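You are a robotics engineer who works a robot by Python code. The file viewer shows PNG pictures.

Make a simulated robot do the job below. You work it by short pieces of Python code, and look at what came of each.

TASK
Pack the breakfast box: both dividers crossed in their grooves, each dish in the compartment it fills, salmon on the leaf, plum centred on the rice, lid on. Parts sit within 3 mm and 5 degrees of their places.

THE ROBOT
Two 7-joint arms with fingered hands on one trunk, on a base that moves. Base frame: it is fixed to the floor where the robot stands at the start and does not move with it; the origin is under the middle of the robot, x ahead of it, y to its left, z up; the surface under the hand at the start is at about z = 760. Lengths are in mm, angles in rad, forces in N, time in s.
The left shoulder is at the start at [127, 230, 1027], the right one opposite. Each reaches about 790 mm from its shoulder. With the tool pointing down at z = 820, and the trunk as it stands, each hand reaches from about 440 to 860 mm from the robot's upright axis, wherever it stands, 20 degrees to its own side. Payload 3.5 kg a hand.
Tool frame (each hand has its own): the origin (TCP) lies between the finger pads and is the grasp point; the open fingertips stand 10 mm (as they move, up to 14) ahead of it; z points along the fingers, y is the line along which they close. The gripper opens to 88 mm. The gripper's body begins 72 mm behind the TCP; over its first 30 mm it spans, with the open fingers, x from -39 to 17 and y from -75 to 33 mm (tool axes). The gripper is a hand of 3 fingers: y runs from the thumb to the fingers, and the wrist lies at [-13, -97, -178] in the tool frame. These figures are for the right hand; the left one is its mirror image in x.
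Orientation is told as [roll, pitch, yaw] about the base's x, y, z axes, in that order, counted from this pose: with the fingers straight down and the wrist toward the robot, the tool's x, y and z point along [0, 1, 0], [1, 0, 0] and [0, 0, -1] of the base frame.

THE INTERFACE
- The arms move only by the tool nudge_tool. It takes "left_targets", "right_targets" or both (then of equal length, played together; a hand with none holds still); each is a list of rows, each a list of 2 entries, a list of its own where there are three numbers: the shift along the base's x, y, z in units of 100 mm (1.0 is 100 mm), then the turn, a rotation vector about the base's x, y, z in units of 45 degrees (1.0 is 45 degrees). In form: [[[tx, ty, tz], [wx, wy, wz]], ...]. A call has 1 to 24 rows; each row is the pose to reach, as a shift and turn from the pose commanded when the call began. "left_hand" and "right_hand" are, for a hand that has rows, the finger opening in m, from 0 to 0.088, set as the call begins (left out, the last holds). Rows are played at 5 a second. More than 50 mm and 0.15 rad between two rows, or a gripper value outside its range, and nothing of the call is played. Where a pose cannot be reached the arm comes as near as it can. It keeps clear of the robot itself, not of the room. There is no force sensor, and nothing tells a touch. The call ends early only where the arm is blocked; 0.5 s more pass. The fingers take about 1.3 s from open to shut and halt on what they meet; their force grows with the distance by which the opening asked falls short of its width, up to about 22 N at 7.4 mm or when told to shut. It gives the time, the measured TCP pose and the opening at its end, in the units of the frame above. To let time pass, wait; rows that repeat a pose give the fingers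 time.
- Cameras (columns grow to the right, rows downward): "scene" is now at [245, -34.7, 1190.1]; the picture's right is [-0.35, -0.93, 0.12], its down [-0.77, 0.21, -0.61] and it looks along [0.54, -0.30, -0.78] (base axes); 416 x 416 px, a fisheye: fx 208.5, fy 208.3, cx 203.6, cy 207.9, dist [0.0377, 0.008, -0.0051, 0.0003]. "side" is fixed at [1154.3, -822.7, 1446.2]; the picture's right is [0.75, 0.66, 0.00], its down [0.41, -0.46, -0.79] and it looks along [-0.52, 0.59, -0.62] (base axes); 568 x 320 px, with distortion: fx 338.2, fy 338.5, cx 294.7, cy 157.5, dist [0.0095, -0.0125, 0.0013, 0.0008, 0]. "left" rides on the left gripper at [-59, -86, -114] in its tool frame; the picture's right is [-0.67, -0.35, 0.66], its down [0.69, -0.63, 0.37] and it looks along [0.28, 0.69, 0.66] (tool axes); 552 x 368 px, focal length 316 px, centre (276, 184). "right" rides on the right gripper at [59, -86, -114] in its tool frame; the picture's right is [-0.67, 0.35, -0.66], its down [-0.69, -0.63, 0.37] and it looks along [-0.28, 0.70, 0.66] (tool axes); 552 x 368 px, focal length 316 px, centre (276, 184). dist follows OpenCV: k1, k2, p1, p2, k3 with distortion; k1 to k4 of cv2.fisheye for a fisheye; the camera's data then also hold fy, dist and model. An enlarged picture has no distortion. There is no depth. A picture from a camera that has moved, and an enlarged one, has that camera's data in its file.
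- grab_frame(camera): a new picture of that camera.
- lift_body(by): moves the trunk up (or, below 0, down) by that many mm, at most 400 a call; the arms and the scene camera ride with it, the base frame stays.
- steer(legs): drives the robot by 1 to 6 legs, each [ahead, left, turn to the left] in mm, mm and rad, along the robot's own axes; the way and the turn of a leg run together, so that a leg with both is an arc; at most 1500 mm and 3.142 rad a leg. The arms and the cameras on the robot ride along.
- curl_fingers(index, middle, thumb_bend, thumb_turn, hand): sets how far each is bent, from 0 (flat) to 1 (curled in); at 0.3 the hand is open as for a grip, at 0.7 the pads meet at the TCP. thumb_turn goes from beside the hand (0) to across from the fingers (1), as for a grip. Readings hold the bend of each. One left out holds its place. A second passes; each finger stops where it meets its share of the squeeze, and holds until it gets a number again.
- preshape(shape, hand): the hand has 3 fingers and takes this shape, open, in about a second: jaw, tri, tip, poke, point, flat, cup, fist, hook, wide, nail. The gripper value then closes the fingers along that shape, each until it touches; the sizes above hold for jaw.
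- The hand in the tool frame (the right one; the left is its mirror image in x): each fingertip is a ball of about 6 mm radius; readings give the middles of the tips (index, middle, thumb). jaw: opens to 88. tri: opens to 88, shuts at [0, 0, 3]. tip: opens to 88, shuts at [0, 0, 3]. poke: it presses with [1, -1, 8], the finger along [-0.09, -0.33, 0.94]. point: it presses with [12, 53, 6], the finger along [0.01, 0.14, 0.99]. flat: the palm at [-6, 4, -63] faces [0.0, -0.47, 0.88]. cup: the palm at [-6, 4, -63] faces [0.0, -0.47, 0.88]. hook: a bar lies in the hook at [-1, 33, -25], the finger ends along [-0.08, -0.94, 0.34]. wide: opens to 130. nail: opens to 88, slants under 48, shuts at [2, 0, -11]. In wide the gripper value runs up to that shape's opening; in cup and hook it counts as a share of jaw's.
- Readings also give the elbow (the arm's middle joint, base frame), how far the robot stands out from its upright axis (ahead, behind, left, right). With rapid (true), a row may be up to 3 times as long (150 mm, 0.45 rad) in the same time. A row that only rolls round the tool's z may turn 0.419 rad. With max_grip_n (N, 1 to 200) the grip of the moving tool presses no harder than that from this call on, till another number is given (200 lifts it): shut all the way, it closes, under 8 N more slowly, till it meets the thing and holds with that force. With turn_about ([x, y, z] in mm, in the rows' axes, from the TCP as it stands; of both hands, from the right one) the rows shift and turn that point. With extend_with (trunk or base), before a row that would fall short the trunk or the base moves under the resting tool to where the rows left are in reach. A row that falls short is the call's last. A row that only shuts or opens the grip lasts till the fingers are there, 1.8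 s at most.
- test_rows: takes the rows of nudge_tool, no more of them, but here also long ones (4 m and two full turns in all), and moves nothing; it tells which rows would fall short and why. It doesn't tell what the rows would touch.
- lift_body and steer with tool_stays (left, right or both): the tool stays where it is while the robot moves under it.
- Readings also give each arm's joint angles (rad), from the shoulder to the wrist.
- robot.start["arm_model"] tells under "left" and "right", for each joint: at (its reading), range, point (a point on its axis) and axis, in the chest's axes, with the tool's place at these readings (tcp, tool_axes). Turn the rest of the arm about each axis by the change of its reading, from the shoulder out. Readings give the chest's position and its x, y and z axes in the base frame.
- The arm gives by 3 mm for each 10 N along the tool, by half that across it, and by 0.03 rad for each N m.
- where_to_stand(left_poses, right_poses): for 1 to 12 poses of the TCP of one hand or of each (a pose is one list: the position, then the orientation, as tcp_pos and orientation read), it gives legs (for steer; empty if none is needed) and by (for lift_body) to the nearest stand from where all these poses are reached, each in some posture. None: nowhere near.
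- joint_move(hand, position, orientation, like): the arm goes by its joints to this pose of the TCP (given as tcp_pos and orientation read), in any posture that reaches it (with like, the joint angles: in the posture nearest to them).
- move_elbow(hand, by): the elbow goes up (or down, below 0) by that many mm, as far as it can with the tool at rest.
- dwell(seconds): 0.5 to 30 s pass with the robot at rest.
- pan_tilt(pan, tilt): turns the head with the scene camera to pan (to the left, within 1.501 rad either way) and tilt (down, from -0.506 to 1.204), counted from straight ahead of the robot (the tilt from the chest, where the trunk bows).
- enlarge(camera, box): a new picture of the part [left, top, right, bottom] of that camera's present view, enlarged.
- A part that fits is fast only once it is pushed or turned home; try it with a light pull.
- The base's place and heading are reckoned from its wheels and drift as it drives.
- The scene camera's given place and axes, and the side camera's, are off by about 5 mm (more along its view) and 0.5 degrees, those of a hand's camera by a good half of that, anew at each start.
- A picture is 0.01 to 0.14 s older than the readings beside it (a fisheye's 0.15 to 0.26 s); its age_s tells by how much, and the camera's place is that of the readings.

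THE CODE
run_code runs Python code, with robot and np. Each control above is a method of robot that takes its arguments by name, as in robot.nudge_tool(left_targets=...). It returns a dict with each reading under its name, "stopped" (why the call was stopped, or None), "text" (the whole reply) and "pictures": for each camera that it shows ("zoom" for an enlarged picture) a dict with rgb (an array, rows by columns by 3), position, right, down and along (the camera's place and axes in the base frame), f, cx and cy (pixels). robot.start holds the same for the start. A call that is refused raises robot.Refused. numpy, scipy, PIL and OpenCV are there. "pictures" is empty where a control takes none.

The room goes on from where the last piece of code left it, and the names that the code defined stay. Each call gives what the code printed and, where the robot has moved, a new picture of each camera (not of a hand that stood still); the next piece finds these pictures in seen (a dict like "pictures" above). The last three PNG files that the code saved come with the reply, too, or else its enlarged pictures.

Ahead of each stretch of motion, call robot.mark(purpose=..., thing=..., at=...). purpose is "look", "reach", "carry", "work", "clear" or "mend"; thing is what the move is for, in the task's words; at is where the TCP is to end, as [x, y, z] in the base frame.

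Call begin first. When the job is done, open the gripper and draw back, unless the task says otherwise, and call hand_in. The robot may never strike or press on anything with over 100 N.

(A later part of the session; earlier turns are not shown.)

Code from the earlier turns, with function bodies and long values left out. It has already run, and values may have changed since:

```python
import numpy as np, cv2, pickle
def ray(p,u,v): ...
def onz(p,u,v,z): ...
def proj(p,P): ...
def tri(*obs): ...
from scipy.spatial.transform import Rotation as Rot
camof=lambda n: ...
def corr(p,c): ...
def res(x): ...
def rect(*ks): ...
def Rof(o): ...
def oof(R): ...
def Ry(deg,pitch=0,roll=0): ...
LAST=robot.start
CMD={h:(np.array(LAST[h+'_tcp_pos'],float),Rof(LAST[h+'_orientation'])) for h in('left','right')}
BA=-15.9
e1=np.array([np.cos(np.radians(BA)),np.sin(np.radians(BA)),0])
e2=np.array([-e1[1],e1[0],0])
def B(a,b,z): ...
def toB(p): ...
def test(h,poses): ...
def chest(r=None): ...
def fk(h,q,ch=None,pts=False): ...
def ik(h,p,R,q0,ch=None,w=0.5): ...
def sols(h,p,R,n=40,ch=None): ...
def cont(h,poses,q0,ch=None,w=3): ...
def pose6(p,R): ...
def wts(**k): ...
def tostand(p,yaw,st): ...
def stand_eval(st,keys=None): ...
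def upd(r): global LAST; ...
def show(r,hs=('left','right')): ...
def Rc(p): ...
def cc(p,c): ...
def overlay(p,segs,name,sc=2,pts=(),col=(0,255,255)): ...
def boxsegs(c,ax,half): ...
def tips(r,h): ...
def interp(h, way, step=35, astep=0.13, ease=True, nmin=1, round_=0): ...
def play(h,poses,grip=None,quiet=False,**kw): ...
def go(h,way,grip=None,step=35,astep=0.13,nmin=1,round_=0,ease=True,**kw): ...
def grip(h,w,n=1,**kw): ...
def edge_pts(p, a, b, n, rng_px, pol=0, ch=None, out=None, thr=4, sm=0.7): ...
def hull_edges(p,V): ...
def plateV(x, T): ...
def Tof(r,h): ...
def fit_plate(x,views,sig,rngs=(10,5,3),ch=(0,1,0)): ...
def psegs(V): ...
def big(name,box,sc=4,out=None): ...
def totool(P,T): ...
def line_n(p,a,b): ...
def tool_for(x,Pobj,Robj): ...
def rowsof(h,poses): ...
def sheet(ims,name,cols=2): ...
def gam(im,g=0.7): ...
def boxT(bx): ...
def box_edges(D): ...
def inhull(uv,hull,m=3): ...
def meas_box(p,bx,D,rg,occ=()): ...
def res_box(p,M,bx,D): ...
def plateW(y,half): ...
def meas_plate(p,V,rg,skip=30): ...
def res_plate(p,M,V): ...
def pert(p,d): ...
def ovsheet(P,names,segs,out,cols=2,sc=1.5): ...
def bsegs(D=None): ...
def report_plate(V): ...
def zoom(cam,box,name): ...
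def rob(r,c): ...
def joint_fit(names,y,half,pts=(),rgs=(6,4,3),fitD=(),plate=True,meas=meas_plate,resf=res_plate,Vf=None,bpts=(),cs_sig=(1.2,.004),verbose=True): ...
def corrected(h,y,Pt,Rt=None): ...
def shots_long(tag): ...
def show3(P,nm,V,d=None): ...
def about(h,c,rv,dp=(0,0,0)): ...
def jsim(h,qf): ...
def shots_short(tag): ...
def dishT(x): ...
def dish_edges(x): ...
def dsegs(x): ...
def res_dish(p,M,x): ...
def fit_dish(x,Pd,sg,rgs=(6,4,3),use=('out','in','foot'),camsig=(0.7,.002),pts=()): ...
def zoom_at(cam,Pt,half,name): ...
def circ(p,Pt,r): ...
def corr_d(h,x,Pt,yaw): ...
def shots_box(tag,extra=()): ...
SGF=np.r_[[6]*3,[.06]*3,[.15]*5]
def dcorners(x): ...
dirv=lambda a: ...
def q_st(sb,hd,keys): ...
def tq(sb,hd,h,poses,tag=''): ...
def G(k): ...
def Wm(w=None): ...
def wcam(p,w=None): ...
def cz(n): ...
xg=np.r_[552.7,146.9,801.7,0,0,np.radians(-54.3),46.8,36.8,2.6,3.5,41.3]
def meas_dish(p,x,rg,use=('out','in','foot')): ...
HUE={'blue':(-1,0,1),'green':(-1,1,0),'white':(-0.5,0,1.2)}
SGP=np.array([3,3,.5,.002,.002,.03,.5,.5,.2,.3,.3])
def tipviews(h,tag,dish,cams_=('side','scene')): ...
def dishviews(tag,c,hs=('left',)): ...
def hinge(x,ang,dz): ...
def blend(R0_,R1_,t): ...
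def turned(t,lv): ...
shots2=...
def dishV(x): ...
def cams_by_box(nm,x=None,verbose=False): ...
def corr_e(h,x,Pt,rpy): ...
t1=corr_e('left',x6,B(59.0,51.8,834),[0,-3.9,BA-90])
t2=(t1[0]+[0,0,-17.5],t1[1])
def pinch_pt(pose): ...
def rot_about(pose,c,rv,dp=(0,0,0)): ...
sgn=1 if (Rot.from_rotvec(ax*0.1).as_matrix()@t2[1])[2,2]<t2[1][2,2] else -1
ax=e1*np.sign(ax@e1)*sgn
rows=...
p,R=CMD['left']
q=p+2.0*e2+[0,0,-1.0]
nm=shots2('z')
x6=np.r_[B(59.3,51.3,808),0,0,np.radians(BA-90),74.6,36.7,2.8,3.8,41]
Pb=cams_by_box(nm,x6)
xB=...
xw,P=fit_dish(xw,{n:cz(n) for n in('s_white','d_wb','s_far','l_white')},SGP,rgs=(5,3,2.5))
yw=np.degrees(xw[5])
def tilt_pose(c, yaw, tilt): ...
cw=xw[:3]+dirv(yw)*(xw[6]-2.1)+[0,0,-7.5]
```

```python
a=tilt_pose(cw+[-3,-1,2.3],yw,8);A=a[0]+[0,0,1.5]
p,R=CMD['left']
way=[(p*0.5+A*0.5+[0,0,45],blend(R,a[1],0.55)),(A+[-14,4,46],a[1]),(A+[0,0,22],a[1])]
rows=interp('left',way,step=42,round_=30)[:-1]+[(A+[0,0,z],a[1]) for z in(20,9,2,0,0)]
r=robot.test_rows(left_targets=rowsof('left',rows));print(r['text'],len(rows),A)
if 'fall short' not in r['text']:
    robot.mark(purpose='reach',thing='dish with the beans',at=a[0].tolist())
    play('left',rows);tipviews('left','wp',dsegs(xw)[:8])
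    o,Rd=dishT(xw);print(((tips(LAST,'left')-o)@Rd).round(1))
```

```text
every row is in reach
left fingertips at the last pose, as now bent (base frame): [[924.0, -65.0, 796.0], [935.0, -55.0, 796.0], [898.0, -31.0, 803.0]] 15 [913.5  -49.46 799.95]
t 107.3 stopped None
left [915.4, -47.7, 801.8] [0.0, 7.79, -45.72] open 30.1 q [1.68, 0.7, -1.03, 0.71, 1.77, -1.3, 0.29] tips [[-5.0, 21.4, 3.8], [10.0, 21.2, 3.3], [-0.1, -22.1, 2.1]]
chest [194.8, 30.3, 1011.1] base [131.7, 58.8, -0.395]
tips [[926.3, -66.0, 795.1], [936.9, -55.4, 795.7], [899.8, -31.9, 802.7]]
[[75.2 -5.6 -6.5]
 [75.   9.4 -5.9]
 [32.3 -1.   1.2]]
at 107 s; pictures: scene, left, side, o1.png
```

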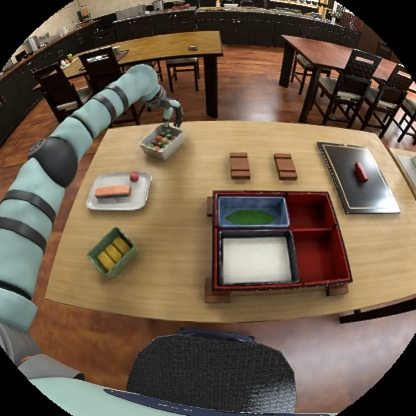

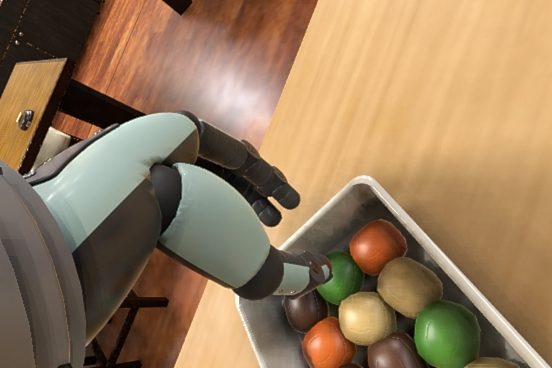

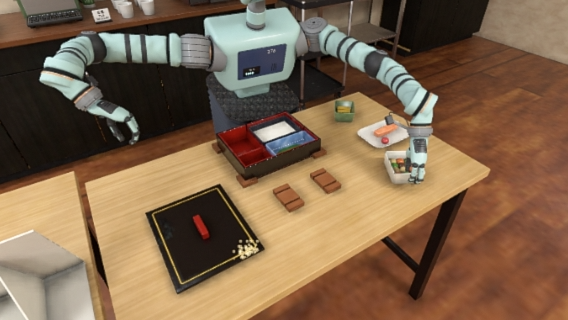

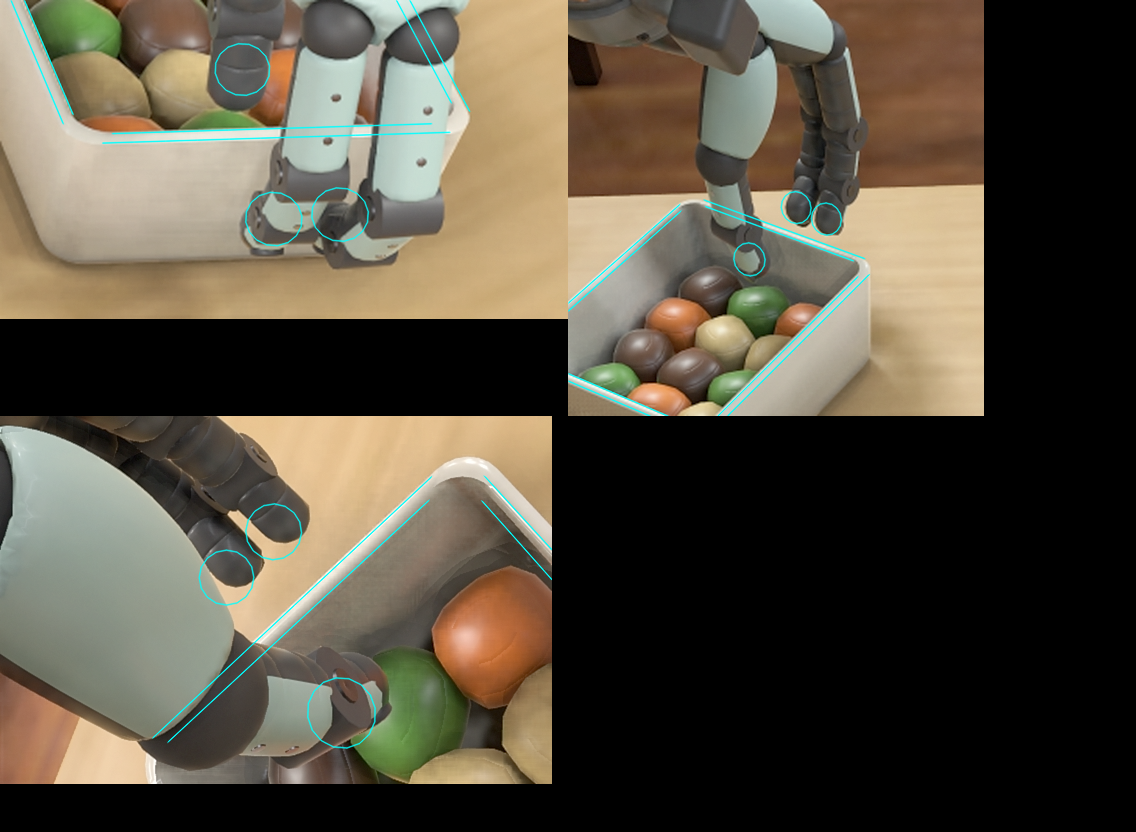

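```python
p,R=CMD['left'];q=p-1.2*dirv(yw)-1.5*dirv(yw+90)+[0,0,-4.4]
play('left',[(p*0.4+q*0.6,R),(q,R)])
grip('left',0.0)
c=pinch_pt((q,R));ax=dirv(yw+90);back=-dirv(-20)
rows=[rot_about((q,R),c,ax*np.radians(t),back*b+[0,0,z]) for t,b,z in((0.5,0,3),(2,2,8),(4.5,7,14),(7.5,15,21),(10,26,29),(12,40,38),(12.5,50,43),(12.5,50,43),(12.5,50,43))]
r=robot.test_rows(left_targets=rowsof('left',rows));print(r['text'])
if 'fall short' not in r['text']:
    robot.mark(purpose='carry',thing='dish with the beans',at=B(12,-79,808).tolist())
    play('left',rows)
    x7=xw+np.r_[back*50+[0,0,42],np.zeros(8)]
    nm=dishviews('wl',x7[:3]);ovsheet({n:cz(n) for n in nm},nm,dsegs(x7),'o1',sc=1)
```

```text
t 107.9 stopped None
left [912.7, -45.5, 798.4] [-0.06, 7.91, -45.72] open 30.1 q [1.66, 0.71, -1.03, 0.73, 1.76, -1.29, 0.3] tips [[-5.0, 21.4, 3.8], [10.0, 21.2, 3.3], [-0.1, -22.1, 2.1]]
chest [194.9, 30.5, 1011.1] base [131.7, 58.8, -0.395]
t 109.6 stopped None
left [911.5, -46.0, 797.6] [0.0, 7.73, -45.78] open 0.0 q [1.66, 0.72, -1.03, 0.74, 1.76, -1.29, 0.3] tips [[-6.9, 0.9, 3.5], [9.5, 3.1, 1.9], [-1.2, -9.3, 1.9]]
chest [195.0, 30.3, 1011.0] base [131.7, 58.7, -0.395]
every row is in reach
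left fingertips at the last pose, as now bent (base frame): [[860.0, -35.0, 836.0], [873.0, -26.0, 837.0], [858.0, -25.0, 841.0]]
t 111.8 stopped None
left [865.3, -30.1, 841.0] [0.0, 20.51, -45.78] open 0.0 q [1.75, 0.76, -1.08, 0.85, 1.94, -1.67, 0.55] tips [[-4.8, 2.2, 3.5], [10.3, 2.4, 2.9], [0.2, -8.4, 1.5]]
chest [195.1, 30.3, 1011.3] base [131.7, 58.7, -0.395]
at 112 s; pictures: scene, left, side, o1.png
```

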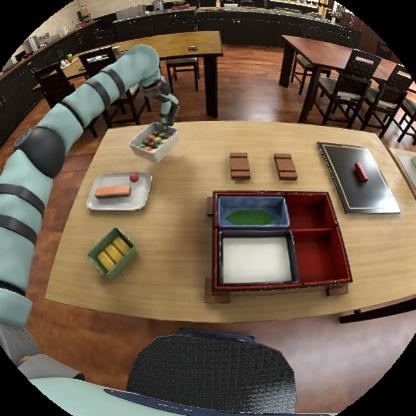

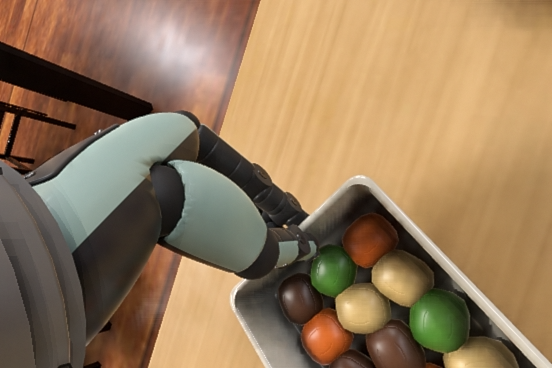

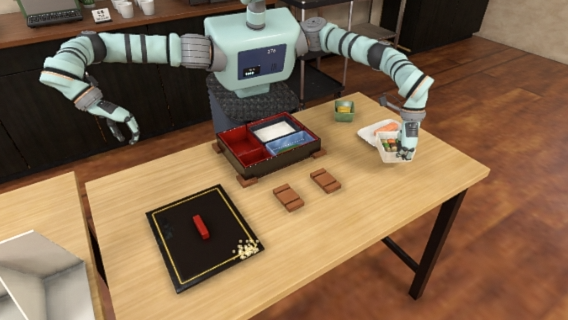

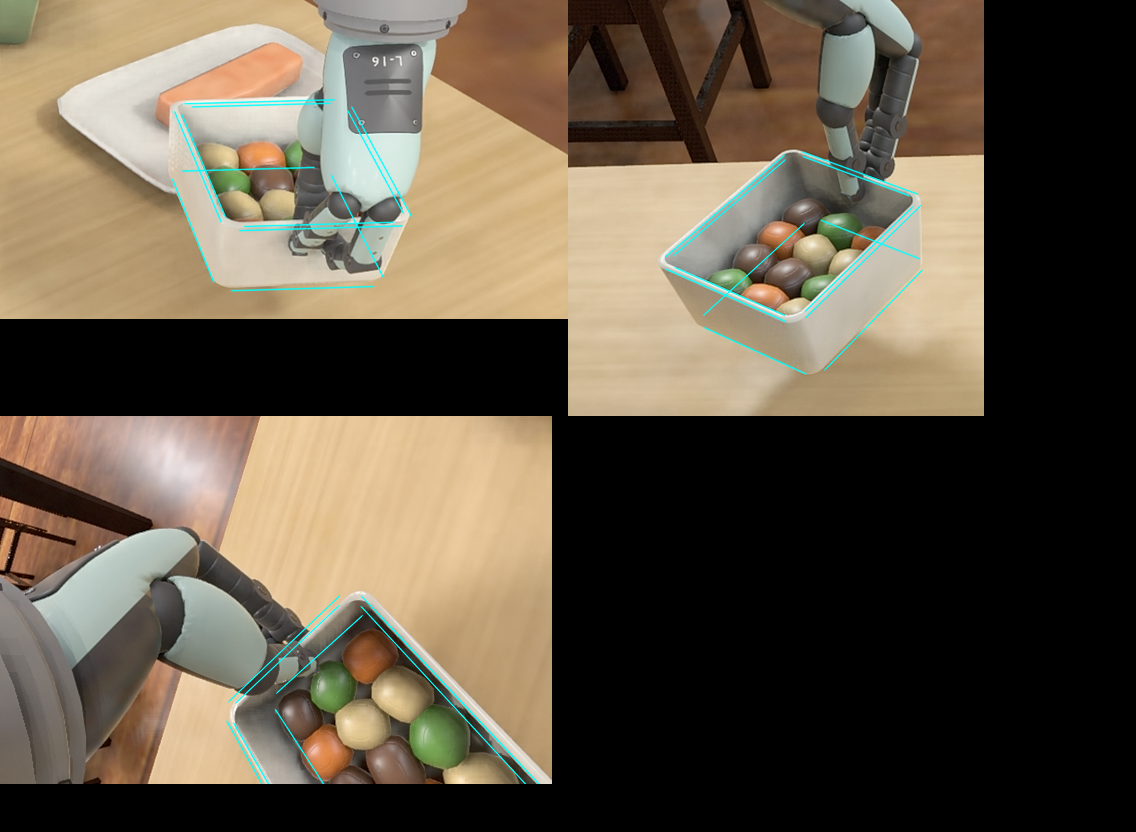

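```python
x7,P=fit_dish(x7,{n:cz(n) for n in nm[:2]},SGF,camsig=(.7,.002),rgs=(7,5,3,2.5))
hov=corr_e('left',x7,B(-41.3,-79.3,868),[0,-1,BA]);p,R=CMD['left']
way=[(p*0.85+hov[0]*0.15+[0,0,38],blend(R,hov[1],0.12)),(p*0.5+hov[0]*0.5+[0,0,32],blend(R,hov[1],0.55)),(hov[0]+[25,20,16],blend(R,hov[1],0.98)),hov]
rows=interp('left',way,step=32,astep=0.1,round_=30);print(len(rows),hov[0],np.degrees(oof(hov[1])))
r=robot.test_rows(left_targets=rowsof('left',rows+[(hov[0]+[0,0,-55],hov[1]),(hov[0]+[0,0,-58],Ry(BA))]));print(r['text'])
def shots3(tag):
    out=[]
    for cam,box,n in[('scene',[275,200,375,300],'s_%sR'),('side',[205,95,300,160],'d_%sW'),('left',[0,0,552,368],'l_%s'),('right',[30,0,280,120],'r_%s'),('side',[210,98,330,180],'d_%s'),('scene',[200,215,290,305],'s_%sN'),('scene',[195,160,295,260],'s_%sL'),('scene',[265,160,355,250],'s_%sF')]:
        zoom(cam,box,n%tag);out.append(n%tag)
    return out
if 'fall short' not in r['text']:
    play('left',rows+[hov]*3)
    nm=shots3('y');x8=np.r_[B(-41.3,-79.3,868),Rot.from_euler('xyz',[0,-1,BA],degrees=True).as_rotvec(),x7[6:]]
    Pb=cams_by_box(nm,x8)
    x8,P=fit_dish(x8,{n:Pb[n] for n in nm[:3]},SGF,camsig=(.4,.001),rgs=(10,7,5,3,2.5))
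    dcorners(x8);Pb.update(P);ovsheet(Pb,nm[:4],dsegs(x8),'o1',sc=1)
```

```text
d_wl 196 0.55 | s_wl 235 0.50
centre [830.23  10.05 845.24] box [271.47 295.84 845.24] rpy [  0.85  -0.06 -45.84] dims [54.98 46.99  3.2   4.02 40.83]
17 [ 478.11 -285.04  861.64] [ -0.9   19.56 -16.42]
every row is in reach
left fingertips at the last pose, as now bent (base frame): [[479.0, -288.0, 802.0], [484.0, -274.0, 802.0], [470.0, -280.0, 803.0]]
t 116.8 stopped None
left [477.2, -283.7, 861.9] [-0.8, 19.71, -16.16] open 0.0 q [2.22, 0.18, -1.45, 1.36, 2.12, -1.77, 2.32] tips [[-4.8, 2.2, 3.5], [10.3, 2.4, 2.9], [0.2, -8.4, 1.5]]
chest [194.2, 29.5, 1010.7] base [131.7, 58.8, -0.395]
s_yR 238 0.36 | d_yW 200 0.41 | l_y 97 0.84
centre [ 424.64 -267.94  865.65] box [-42.44 -82.63 865.65] rpy [ -1.64  -0.83 -15.88] dims [55.08 47.09  3.35  4.03 40.83]
(1, 1) rim [ 12.63 -35.55 865.1 ] foot [  9.19 -40.75 824.35]
(-1, 1) rim [-97.51 -35.58 863.51] foot [-92.89 -40.78 822.87]
(1, -1) rim [  12.62 -129.69  867.79] foot [   9.18 -126.82  826.81]
(-1, -1) rim [ -97.52 -129.72  866.2 ] foot [ -92.9  -126.85  825.33]
at 117 s; pictures: scene, left, side, o1.png
```

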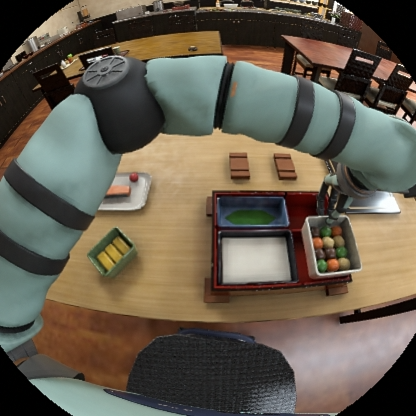

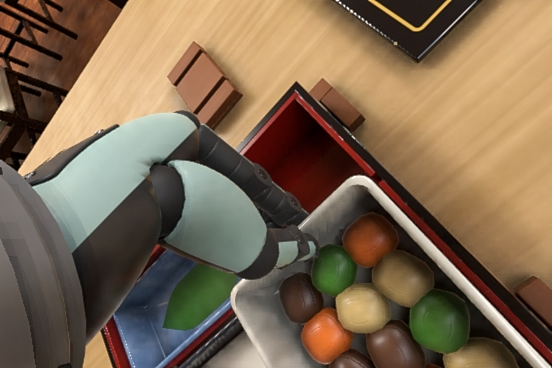

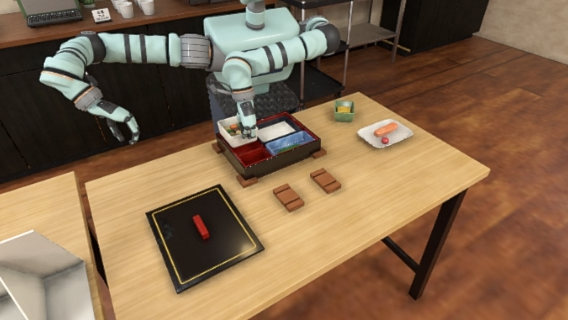

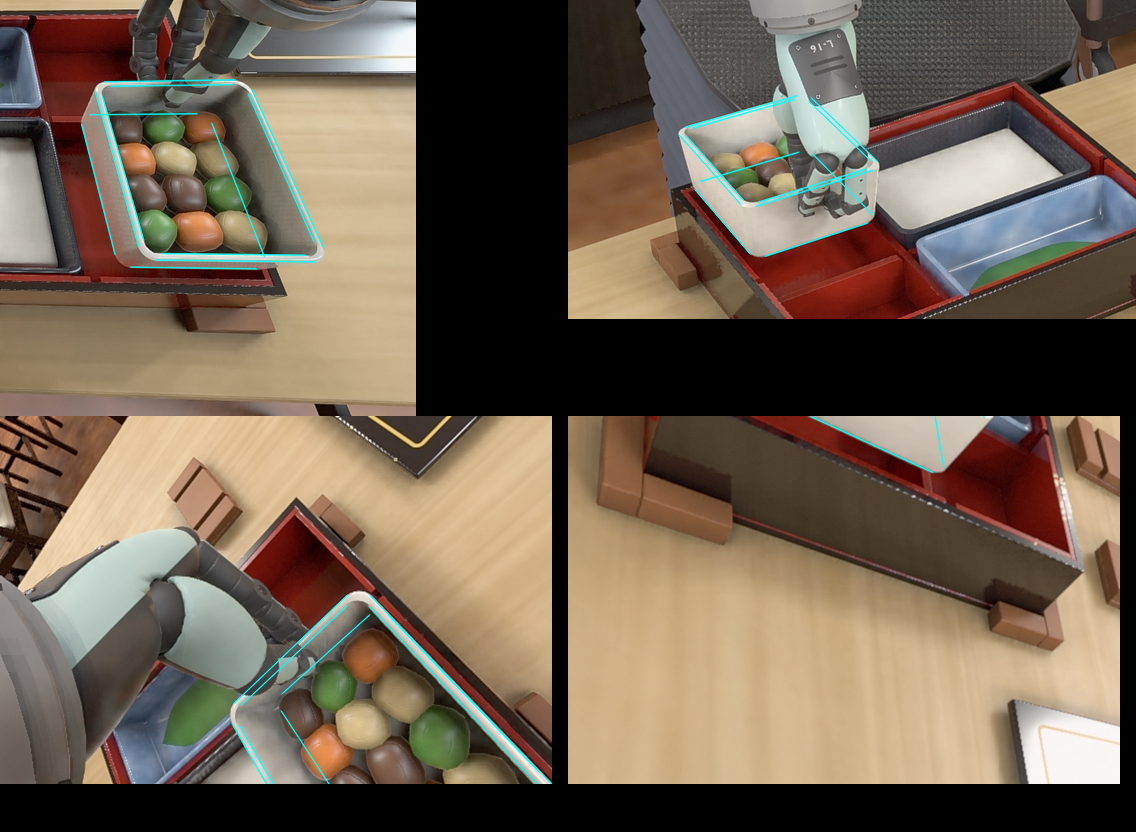

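```python
t1=corr_e('left',x8,B(-41.0,-79.3,861),[0,-2.5,BA]);t2=(t1[0]+[0,0,-29],t1[1])
play('left',interp('left',[t1],nmin=3,ease=False)+[(t1[0]+(t2[0]-t1[0])*t,t2[1]) for t in(0.25,0.55,0.82,1,1,1)])
nm=shots3('y');x8=np.r_[B(-41.3,-79.3,832),Rot.from_euler('xyz',[0,-2.5,BA],degrees=True).as_rotvec(),x7[6:]]
Pb=cams_by_box(nm,x8)
x8,P=fit_dish(x8,{n:Pb[n] for n in nm[:3]},SGF,camsig=(.4,.001),rgs=(8,5,3,2.5),use=('out','in'))
dcorners(x8);Pb.update(P);ovsheet(Pb,nm[:4],dsegs(x8)[:8],'o1',sc=1)
```

```text
t 118.7 stopped None
left [482.3, -279.8, 831.5] [0.69, 17.99, -15.64] open 0.0 q [2.19, 0.16, -1.5, 1.38, 2.05, -1.74, 2.34] tips [[-5.3, 2.4, 4.3], [9.1, 3.8, 4.9], [0.1, -8.3, 2.3]]
chest [194.2, 29.5, 1010.7] base [131.7, 58.8, -0.395]
s_yR 212 0.57 | d_yW 148 0.51 | l_y 93 0.55
centre [ 429.33 -264.85  834.17] box [-38.79 -78.37 834.17] rpy [ -3.14  -2.29 -16.43] dims [55.05 47.04  3.37  4.02 40.83]
(1, 1) rim [ 16.75 -31.91 833.81] foot [ 14.3  -38.14 793.13]
(-1, 1) rim [-93.25 -30.9  829.4 ] foot [-87.66 -37.2  789.04]
(1, -1) rim [  15.68 -125.84  838.95] foot [  13.32 -124.04  797.83]
(-1, -1) rim [ -94.32 -124.83  834.54] foot [ -88.65 -123.1   793.74]
at 119 s; pictures: scene, left, side, o1.png
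```

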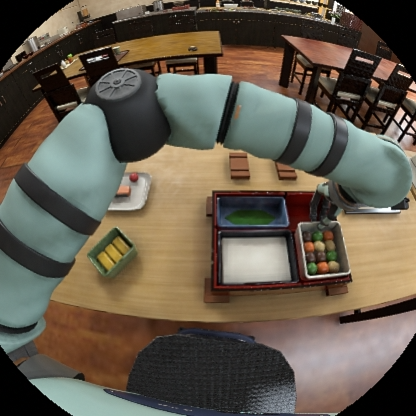

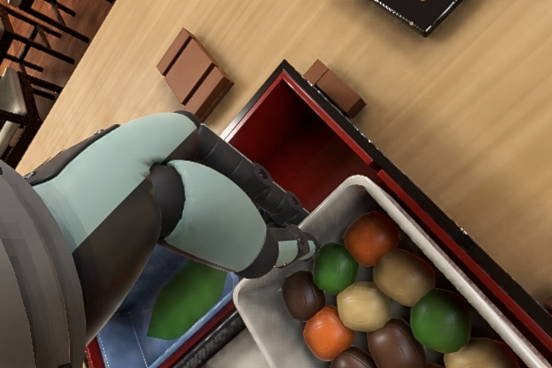

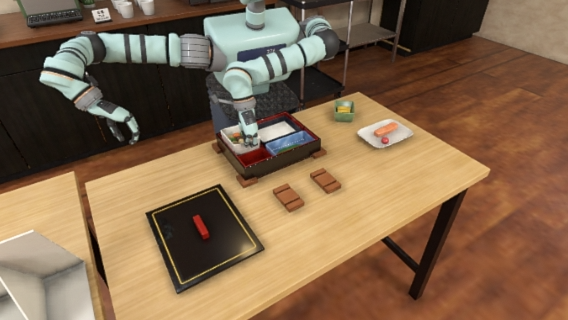

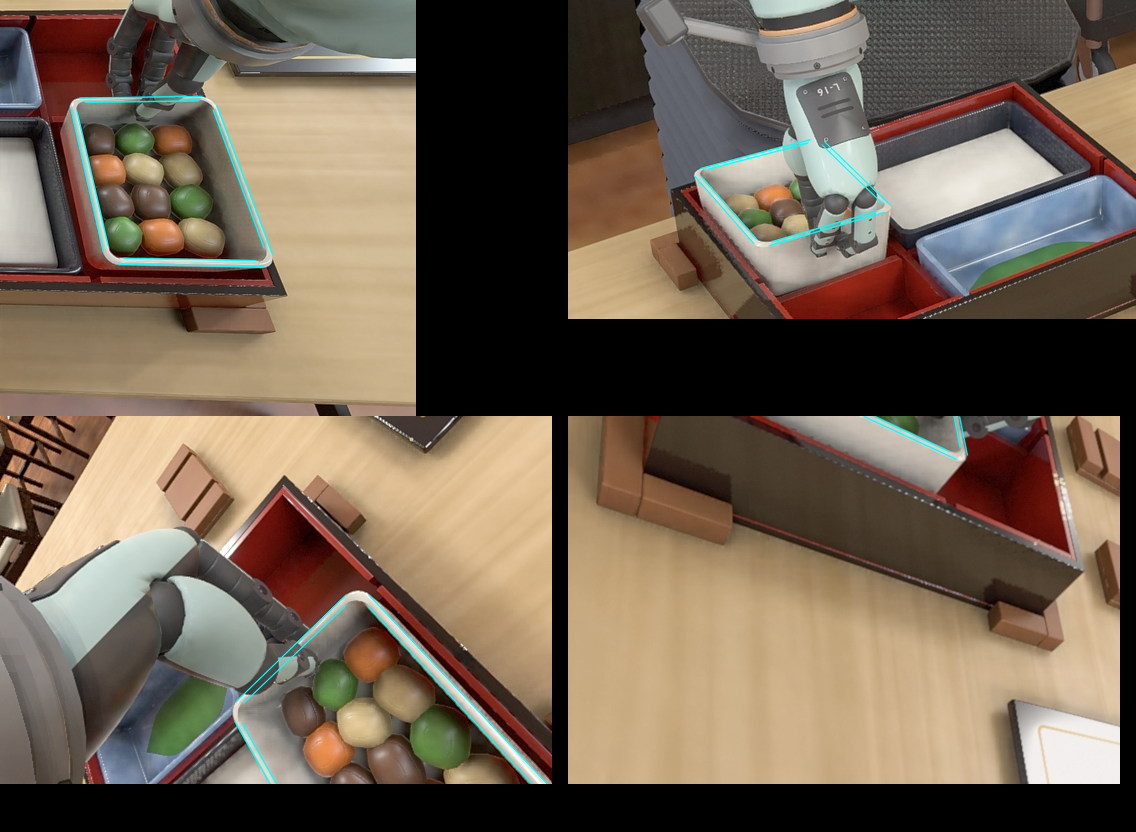

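```python
t1=corr_e('left',x8,B(-41.2,-79.2,833.5),[-2.0,-2.3,BA]);t2=(t1[0]+[0,0,-20],t1[1])
ax=-e2
rows=[t1,t1]+[(t1[0]+(t2[0]-t1[0])*t,t1[1]) for t in(0.2,0.5,0.8,1)]+[rot_about(t2,pinch_pt(t2),ax*np.radians(a_),(0,0,z)) for a_,z in((3,-0.5),(7,-1),(11,-1.5),(15,-2),(18,-2.5),(18,-2.5))]
print(np.degrees(oof(rows[-1][1])),rows[-1][0])
r=robot.test_rows(left_targets=rowsof('left',rows));print(r['text'])
if 'fall short' not in r['text']:
    play('left',rows)
    nm=shots3('y');x8=np.r_[B(-41.3,-79.3,811),Rot.from_euler('xyz',[0,-3,BA],degrees=True).as_rotvec(),x7[6:]]
    Pb=cams_by_box(nm,x8)
    x8,P=fit_dish(x8,{n:Pb[n] for n in nm[:3]},SGF,camsig=(.4,.001),rgs=(8,5,3,2.5),use=('out','in'))
    dcorners(x8);Pb.update(P);ovsheet(Pb,nm[:4],dsegs(x8)[:8],'o2',sc=1);tipviews('left','wq',dsegs(x8)[:8])
```

```text
[  1.72  -0.13 -14.94] [ 477.62 -281.51  807.25]
every row is in reach
left fingertips at the last pose, as now bent (base frame): [[479.0, -284.0, 805.0], [483.0, -271.0, 805.0], [470.0, -277.0, 807.0]]
t 121.7 stopped None
left [478.1, -278.8, 807.8] [1.66, 0.23, -14.84] open 0.0 q [2.09, 0.07, -1.48, 1.49, 1.79, -2.03, 2.68] tips [[-5.4, 3.2, 3.8], [8.5, 3.5, 4.5], [-0.3, -7.2, 2.1]]
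chest [193.2, 30.1, 1011.6] base [131.7, 58.8, -0.395]
s_yR 182 0.41 | d_yW 163 0.60 | l_y 94 0.81
centre [ 427.39 -265.57  810.66] box [-40.45 -79.6  810.66] rpy [ -0.24  -2.44 -16.66] dims [54.99 46.95  3.3   4.02 40.83]
(1, 1) rim [ 15.12 -33.38 812.8 ] foot [ 12.78 -37.54 771.85]
(-1, 1) rim [-94.76 -31.93 808.12] foot [-89.06 -36.19 767.51]
(1, -1) rim [  13.86 -127.27  813.19] foot [  11.63 -123.39  772.2 ]
(-1, -1) rim [ -96.02 -125.81  808.51] foot [ -90.21 -122.04  767.87]
tips [[479.8, -284.7, 803.8], [483.7, -271.4, 803.5], [471.1, -277.2, 805.7]]
at 122 s; pictures: scene, left, side, o2.png, o1.png
```

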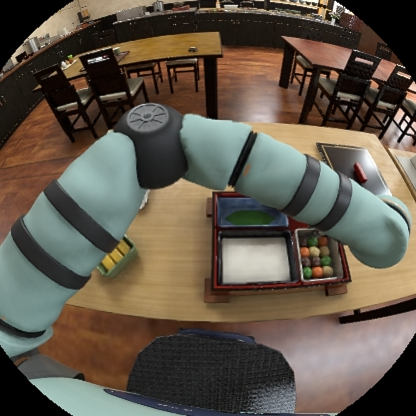

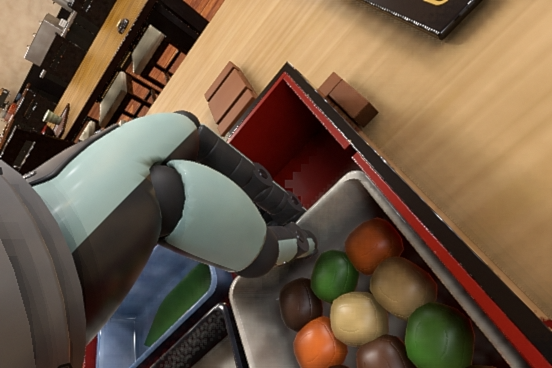

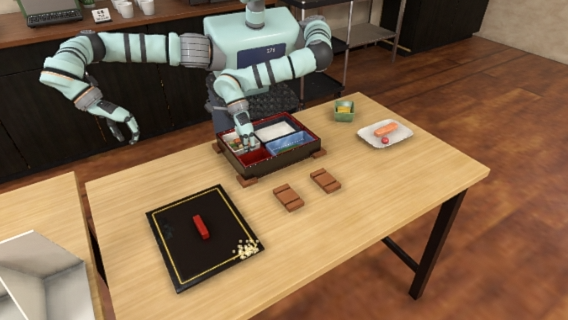

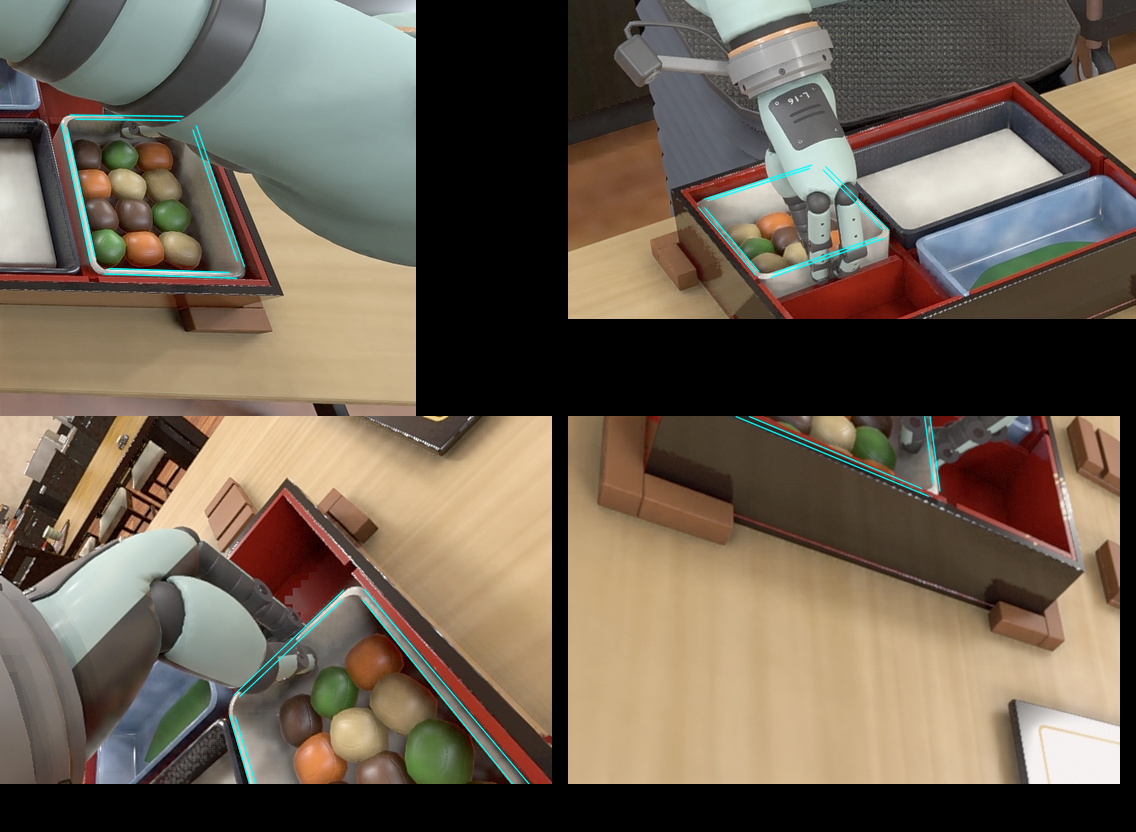

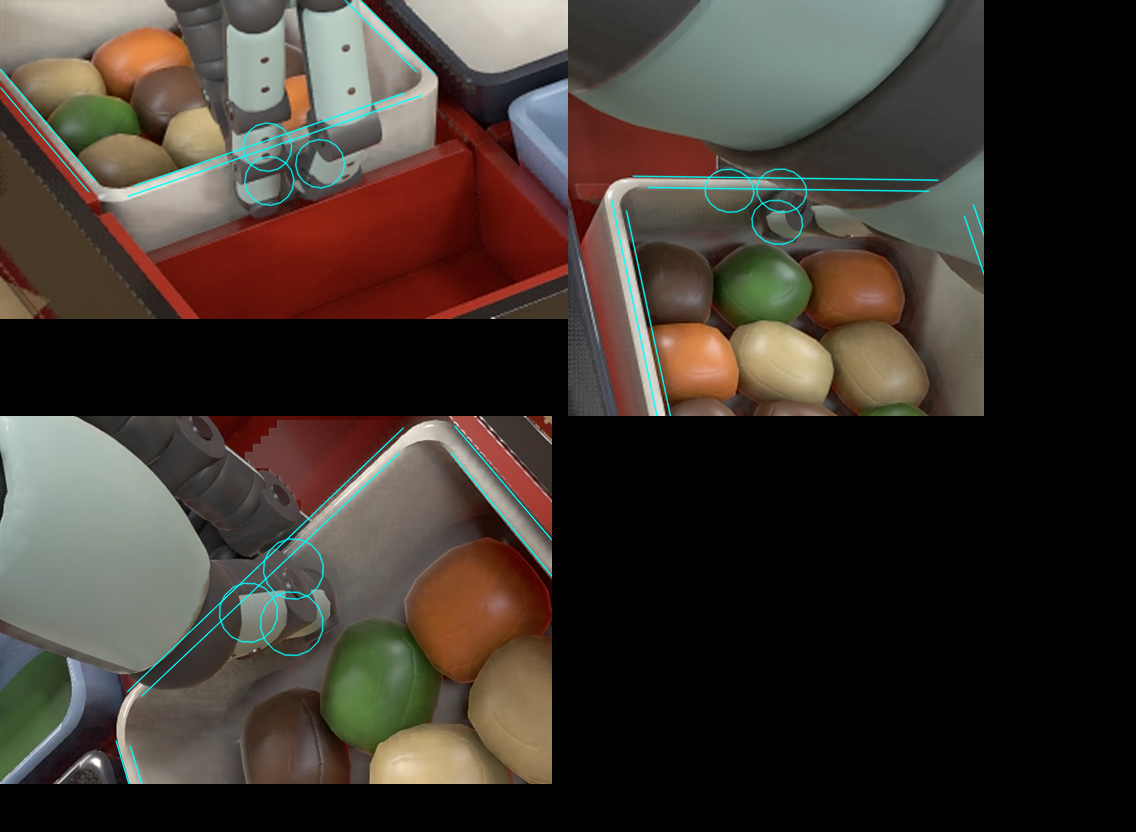

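```python
p,R=CMD['left'];q=p-1.8*e1+0.2*e2+[0,0,0.2]
play('left',[(q,R)]*2)
robot.mark(purpose='clear',thing='dish with the beans',at=(q+[0,0,60]).tolist())
play('left',[(q,R)]*3,0.02)
DISHHUE=HUE['green']
xg,P=fit_dish(xg,{n:cz(n) for n in('s_green','d_gp','s_gr')},SGP,rgs=(5,3,2.5));yg=np.degrees(xg[5])
gg=np.r_[xg[:2]-[2.5,0],798];hg=gg+[0,0,42]
way=[(q+[0,0,45],R),(q*0.8+hg*0.2+[0,0,70],Ry(-22)),(q*0.3+hg*0.7+[0,0,50],Ry(-45)),(hg,Ry(yg))]
rows=interp('left',way,step=42,round_=30);print(len(rows))
Qg=B(59.3,-79.3,826)
test('left',rows+[(gg,Ry(yg)),(gg+[0,0,75],Ry(yg)),(Qg+[0,0,45],Ry(BA-90)),(Qg,Ry(BA-90))]);
```

```text
t 122.1 stopped None
left [476.1, -278.7, 809.6] [1.78, 0.4, -14.84] open 0.0 q [2.09, 0.07, -1.48, 1.5, 1.8, -2.03, 2.69] tips [[-6.1, 2.9, 4.7], [6.2, 3.8, 4.1], [-0.8, -7.1, 1.8]]
chest [193.6, 30.3, 1011.6] base [131.7, 58.8, -0.395]
t 123.9 stopped None
left [476.2, -278.3, 808.3] [1.78, -0.17, -14.95] open 20.5 q [2.1, 0.06, -1.48, 1.5, 1.8, -2.03, 2.69] tips [[-4.0, 15.4, 2.8], [9.2, 15.3, 2.2], [-1.2, -16.7, 1.7]]
chest [193.2, 30.4, 1011.6] base [131.7, 58.8, -0.395]
s_green 161 0.41 | d_gp 178 0.54 | s_gr 174 0.30
centre [551.95 146.98 801.74] box [-33.68 351.3  801.74] rpy [  0.01   0.01 -54.29] dims [47.32 36.96  2.85  3.59 41.16]
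13
left hand would fall short: row 8, 9, 10, 11, 12, 13, 14, 15, 16 (row 8: joint 4 at its end (1 is at the shoulder); short by 33.0 mm and 0.07 rad; another posture of the arm reaches the last pose; with extend_with the robot looks for a place from which the rows are in reach)
left fingertips at the last pose, as now bent (base frame): [[515.0, -304.0, 825.0], [528.0, -307.0, 825.0], [527.0, -274.0, 826.0]]
at 124 s; pictures: scene, left, side
```

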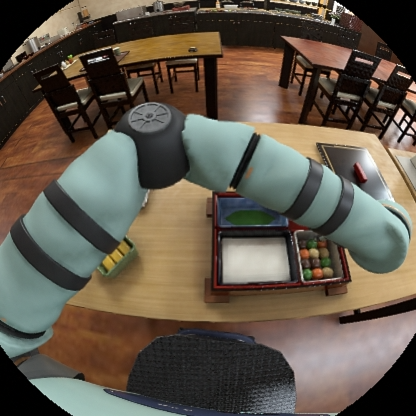

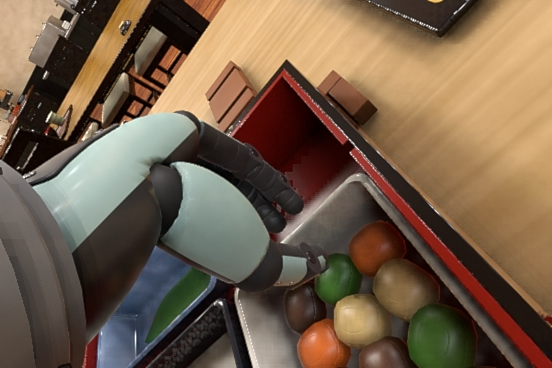

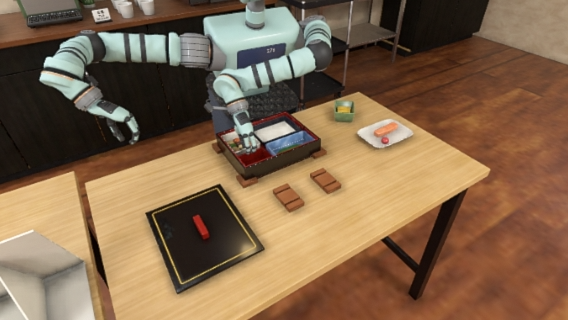

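```python
ygx=yg-90
way=[(q+[0,0,45],R),(q*0.85+hg*0.15+[20,0,72],Ry(-35)),(q*0.5+hg*0.5+[45,0,62],Ry(-85)),(q*0.15+hg*0.85+[15,0,40],Ry(-130)),(hg,Ry(ygx))]
rows=interp('left',way,step=42,astep=0.14,round_=30);print(len(rows))
Qt=tilt_pose(B(58,-79.3,818),BA,-6)
test('left',rows+[(gg,Ry(ygx))]);
test('left',way+[(gg,Ry(ygx)),(gg+[0,0,70],Ry(ygx)),(gg*0.5+Qg*0.5+[45,0,62],Ry(-80)),(Qg+[0,0,45],Ry(BA)),(Qg,Ry(BA)),Qt]);
test('left',way+[(gg,Ry(ygx)),(gg+[0,0,70],Ry(ygx)),(gg*0.5+Qg*0.5+[45,0,62],Ry(-170)),(Qg+[0,0,45],Ry(BA-180)),(Qg,Ry(BA-180))]);
```

```text
19
every row is in reach
left fingertips at the last pose, as now bent (base frame): [[534.0, 144.0, 797.0], [543.0, 133.0, 797.0], [563.0, 160.0, 798.0]]
every row is in reach
left fingertips at the last pose, as now bent (base frame): [[539.0, -300.0, 821.0], [542.0, -286.0, 821.0], [508.0, -287.0, 819.0]]
left hand would fall short: row 9, 10 (row 9: the arm would meet the robot's body; short by 37.0 mm and 0.07 rad; no clear posture reaches the last pose from here; it does with the base 100.0 mm ahead and 0.0 to the left; it does with the tool turned by [-0.454, -0.262, 0.0] rad about the base axes; with extend_with the robot looks for a place from which the rows are in reach)
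left fingertips at the last pose, as now bent (base frame): [[510.0, -281.0, 825.0], [507.0, -295.0, 825.0], [540.0, -294.0, 826.0]]
at 124 s; pictures: scene, side
```

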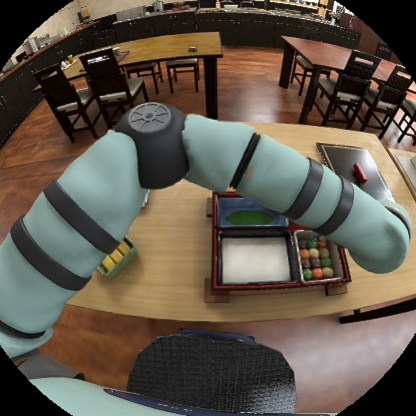

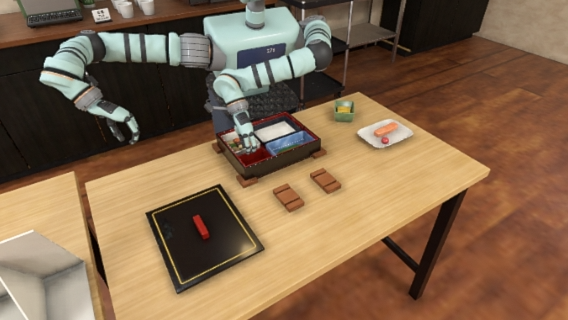

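```python
robot.mark(purpose='reach',thing='dish with the egg',at=gg.tolist())
hg=gg+[0,0,24]
way[-1]=(hg+[0,0,16],Ry(ygx))
rows=interp('left',way+[(hg,Ry(ygx))],step=42,astep=0.14,round_=24)
play('left',rows+[rows[-1]],0.088)
tipviews('left','gp',dsegs(xg)[:8])
o,Rd=dishT(xg);print(((tips(LAST,'left')-o)@Rd).round(1))
nm=shots3('y');Pb=cams_by_box(nm)
DISHHUE=HUE['white']
xW,P=fit_dish(np.r_[B(-41.3,-79.3,808.3),0,0,np.radians(BA),x7[6:]],{n:Pb[n] for n in (nm[0],nm[1],nm[3])},SGF,camsig=(.4,.001),rgs=(6,4,2.5),use=('out','in'))
dcorners(xW);Pb.update(P);ovsheet(Pb,nm[:4],dsegs(xW)[:8],'o2',sc=1)
```

```text
t 128.1 stopped None
left [551.0, 146.6, 824.4] [-0.11, -0.29, -144.33] open 81.9 q [0.68, 1.44, -0.24, 2.24, 2.69, -1.79, -0.65] tips [[-4.4, 48.9, 3.4], [8.4, 49.5, 3.4], [0.6, -49.9, 1.0]]
chest [195.2, 31.9, 1010.6] base [131.7, 58.7, -0.395]
tips [[508.7, 121.7, 821.3], [515.7, 110.9, 821.2], [591.9, 175.2, 823.1]]
[[ -4.7 -49.9  19.5]
 [  8.1 -50.5  19.5]
 [  0.4  48.9  21.4]]
s_yR 220 0.44 | d_yW 217 0.50 | r_y 83 0.56
centre [ 426.09 -265.19  807.12] box [-41.81 -79.59 807.12] rpy [ -0.46  -0.11 -15.88] dims [54.94 46.9   3.25  4.02 40.83]
(1, 1) rim [ 13.12 -32.68 806.85] foot [  9.18 -37.03 766.05]
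(-1, 1) rim [-96.76 -32.71 806.64] foot [-92.66 -37.05 765.85]
(1, -1) rim [  13.14 -126.47  807.6 ] foot [   9.2  -122.78  766.73]
(-1, -1) rim [ -96.74 -126.5   807.39] foot [ -92.64 -122.81  766.54]
at 136 s; pictures: scene, left, side, o1.png, o2.png
```

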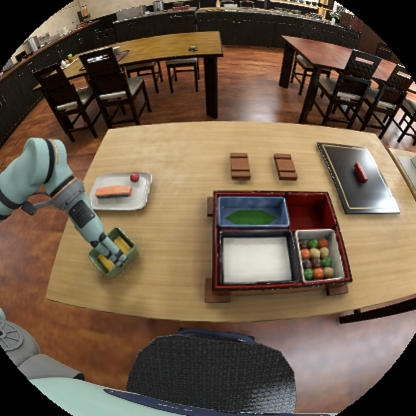

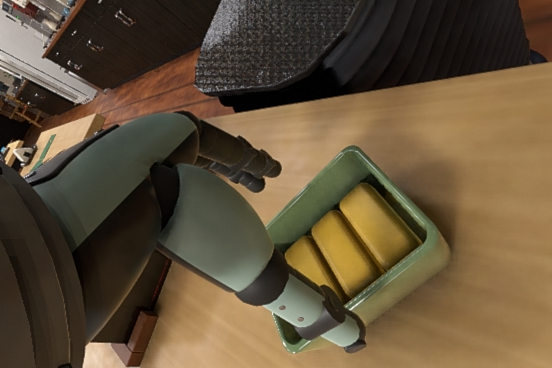

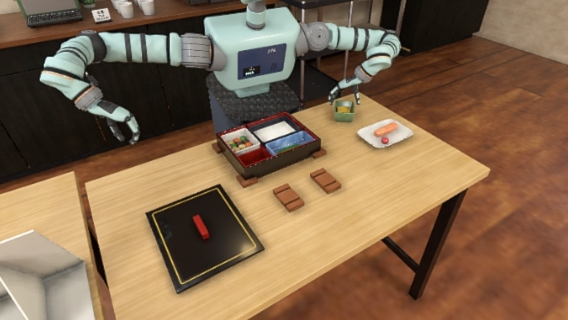

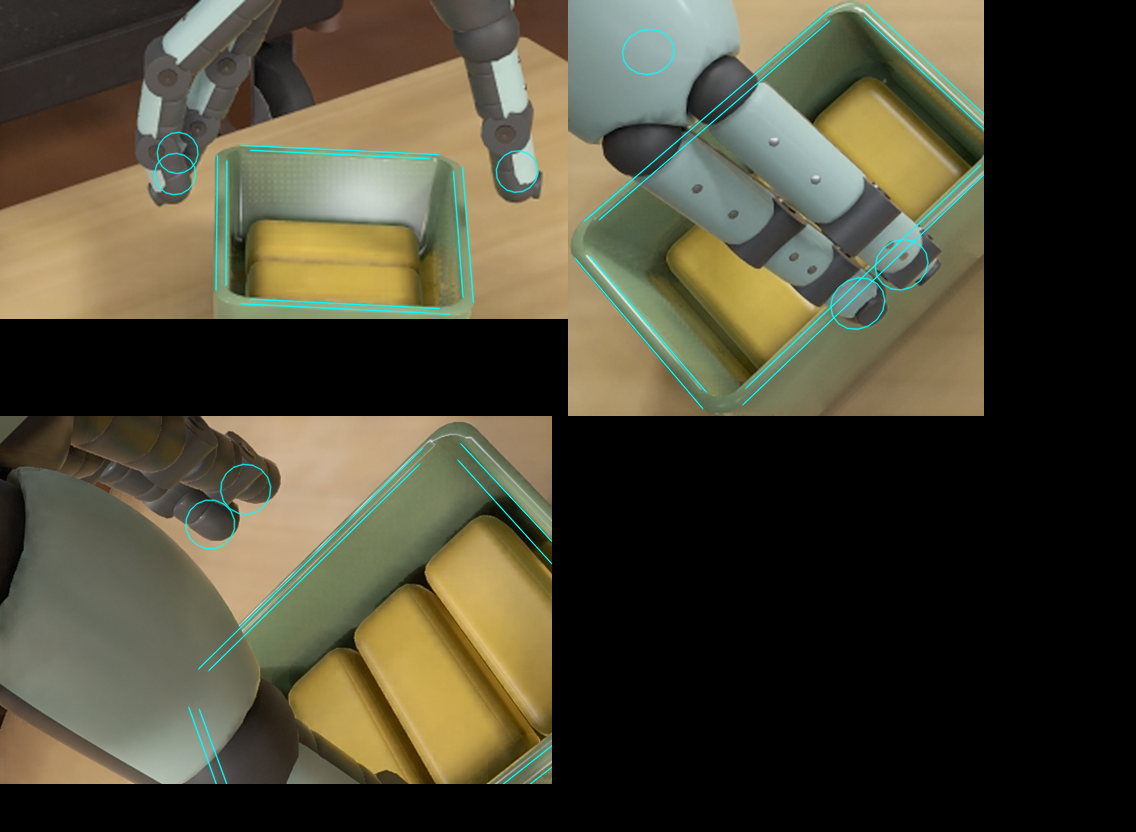

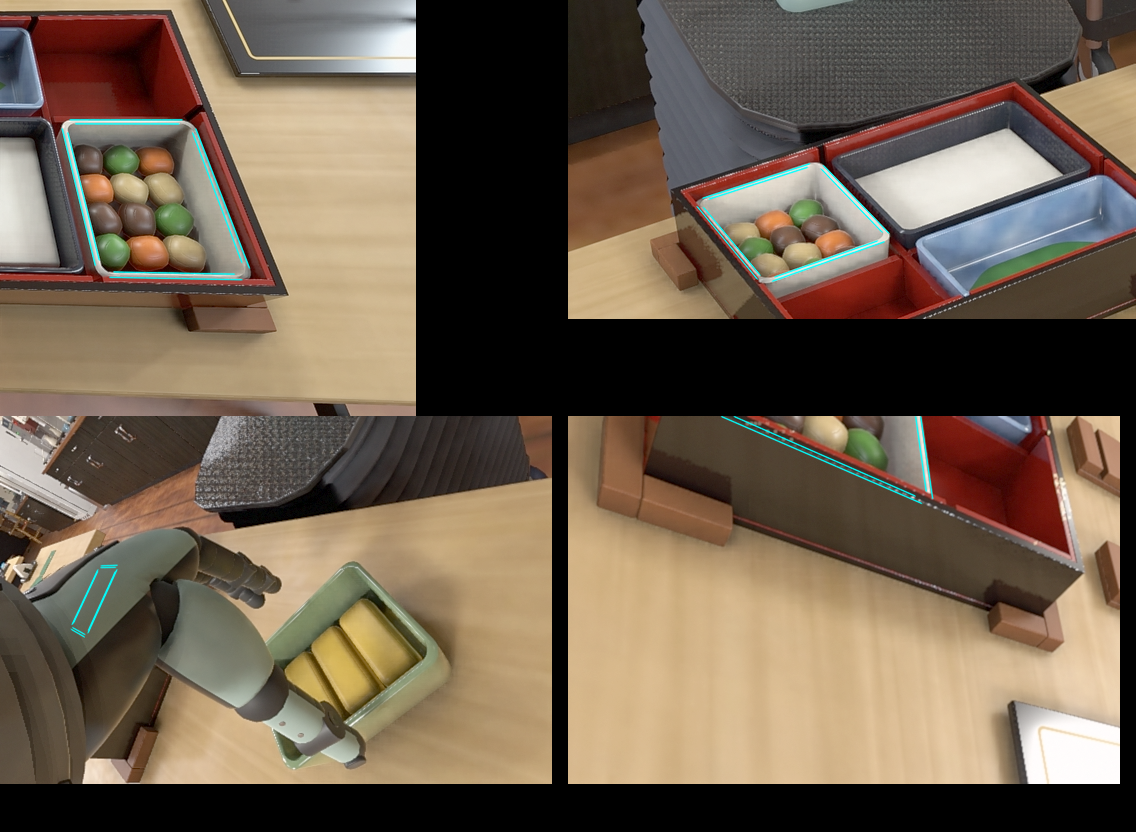

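```python
p,R=CMD['left'];Rg=Rot.from_rotvec(dirv(ygx+90)*np.radians(-1.4)).as_matrix()@R;q=p+[0,0,-23.2]-1.2*dirv(yg)
play('left',[(p+(q-p)*t,Rg) for t in(0.3,0.65,0.92,1)])
grip('left',0.0)
robot.mark(purpose='carry',thing='dish with the egg',at=B(58,-79.3,820).tolist())
play('left',[(q+[0,0,z],Rg) for z in(3,10,20,29,32,32)])
x9=xg+np.r_[0,0,32,np.zeros(8)];DISHHUE=HUE['green']
nm=dishviews('gl',x9[:3])
x9,P=fit_dish(x9,{n:cz(n) for n in nm[:2]},SGF,camsig=(.7,.002),rgs=(7,5,3,2.5));P[nm[2]]=cz(nm[2])
ovsheet(P,nm,dsegs(x9),'o1',sc=1);o,Rd=dishT(x9);print(((tips(LAST,'left')-o)@Rd).round(1))
```

```text
t 139.1 stopped None
left [548.2, 150.6, 799.3] [-0.06, -1.2, -144.44] open 81.9 q [0.6, 1.4, -0.22, 2.23, 2.63, -1.79, -0.69] tips [[-4.4, 48.9, 3.4], [8.4, 49.5, 3.4], [0.6, -49.9, 1.0]]
chest [195.0, 32.0, 1010.3] base [131.7, 58.8, -0.395]
t 140.3 stopped None
left [548.1, 150.5, 799.4] [-0.06, -1.2, -144.44] open 76.1 q [0.6, 1.4, -0.22, 2.23, 2.63, -1.79, -0.69] tips [[-5.0, 46.6, 2.8], [9.5, 41.6, 3.2], [0.6, -43.4, 2.8]]
chest [195.0, 32.0, 1010.3] base [131.7, 58.8, -0.395]
t 142.2 stopped None
left [549.9, 150.3, 832.7] [-0.06, -1.2, -144.44] open 70.7 q [0.66, 1.46, -0.2, 2.24, 2.74, -1.8, -0.66] tips [[-4.8, 41.8, 3.7], [9.5, 41.6, 3.2], [0.3, -38.8, 3.2]]
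chest [195.3, 32.0, 1010.2] base [131.7, 58.8, -0.395]
d_gl 128 0.51 | s_gl 159 0.26
centre [552.44 146.72 832.77] box [-33.13 351.18 832.77] rpy [  0.6   -0.76 -54.02] dims [47.35 36.83  2.9   3.67 41.09]
[[ -9.5 -41.8  -2.3]
 [  4.8 -41.7  -2. ]
 [ -3.9  38.7  -4.4]]
at 142 s; pictures: scene, left, side, o1.png
```

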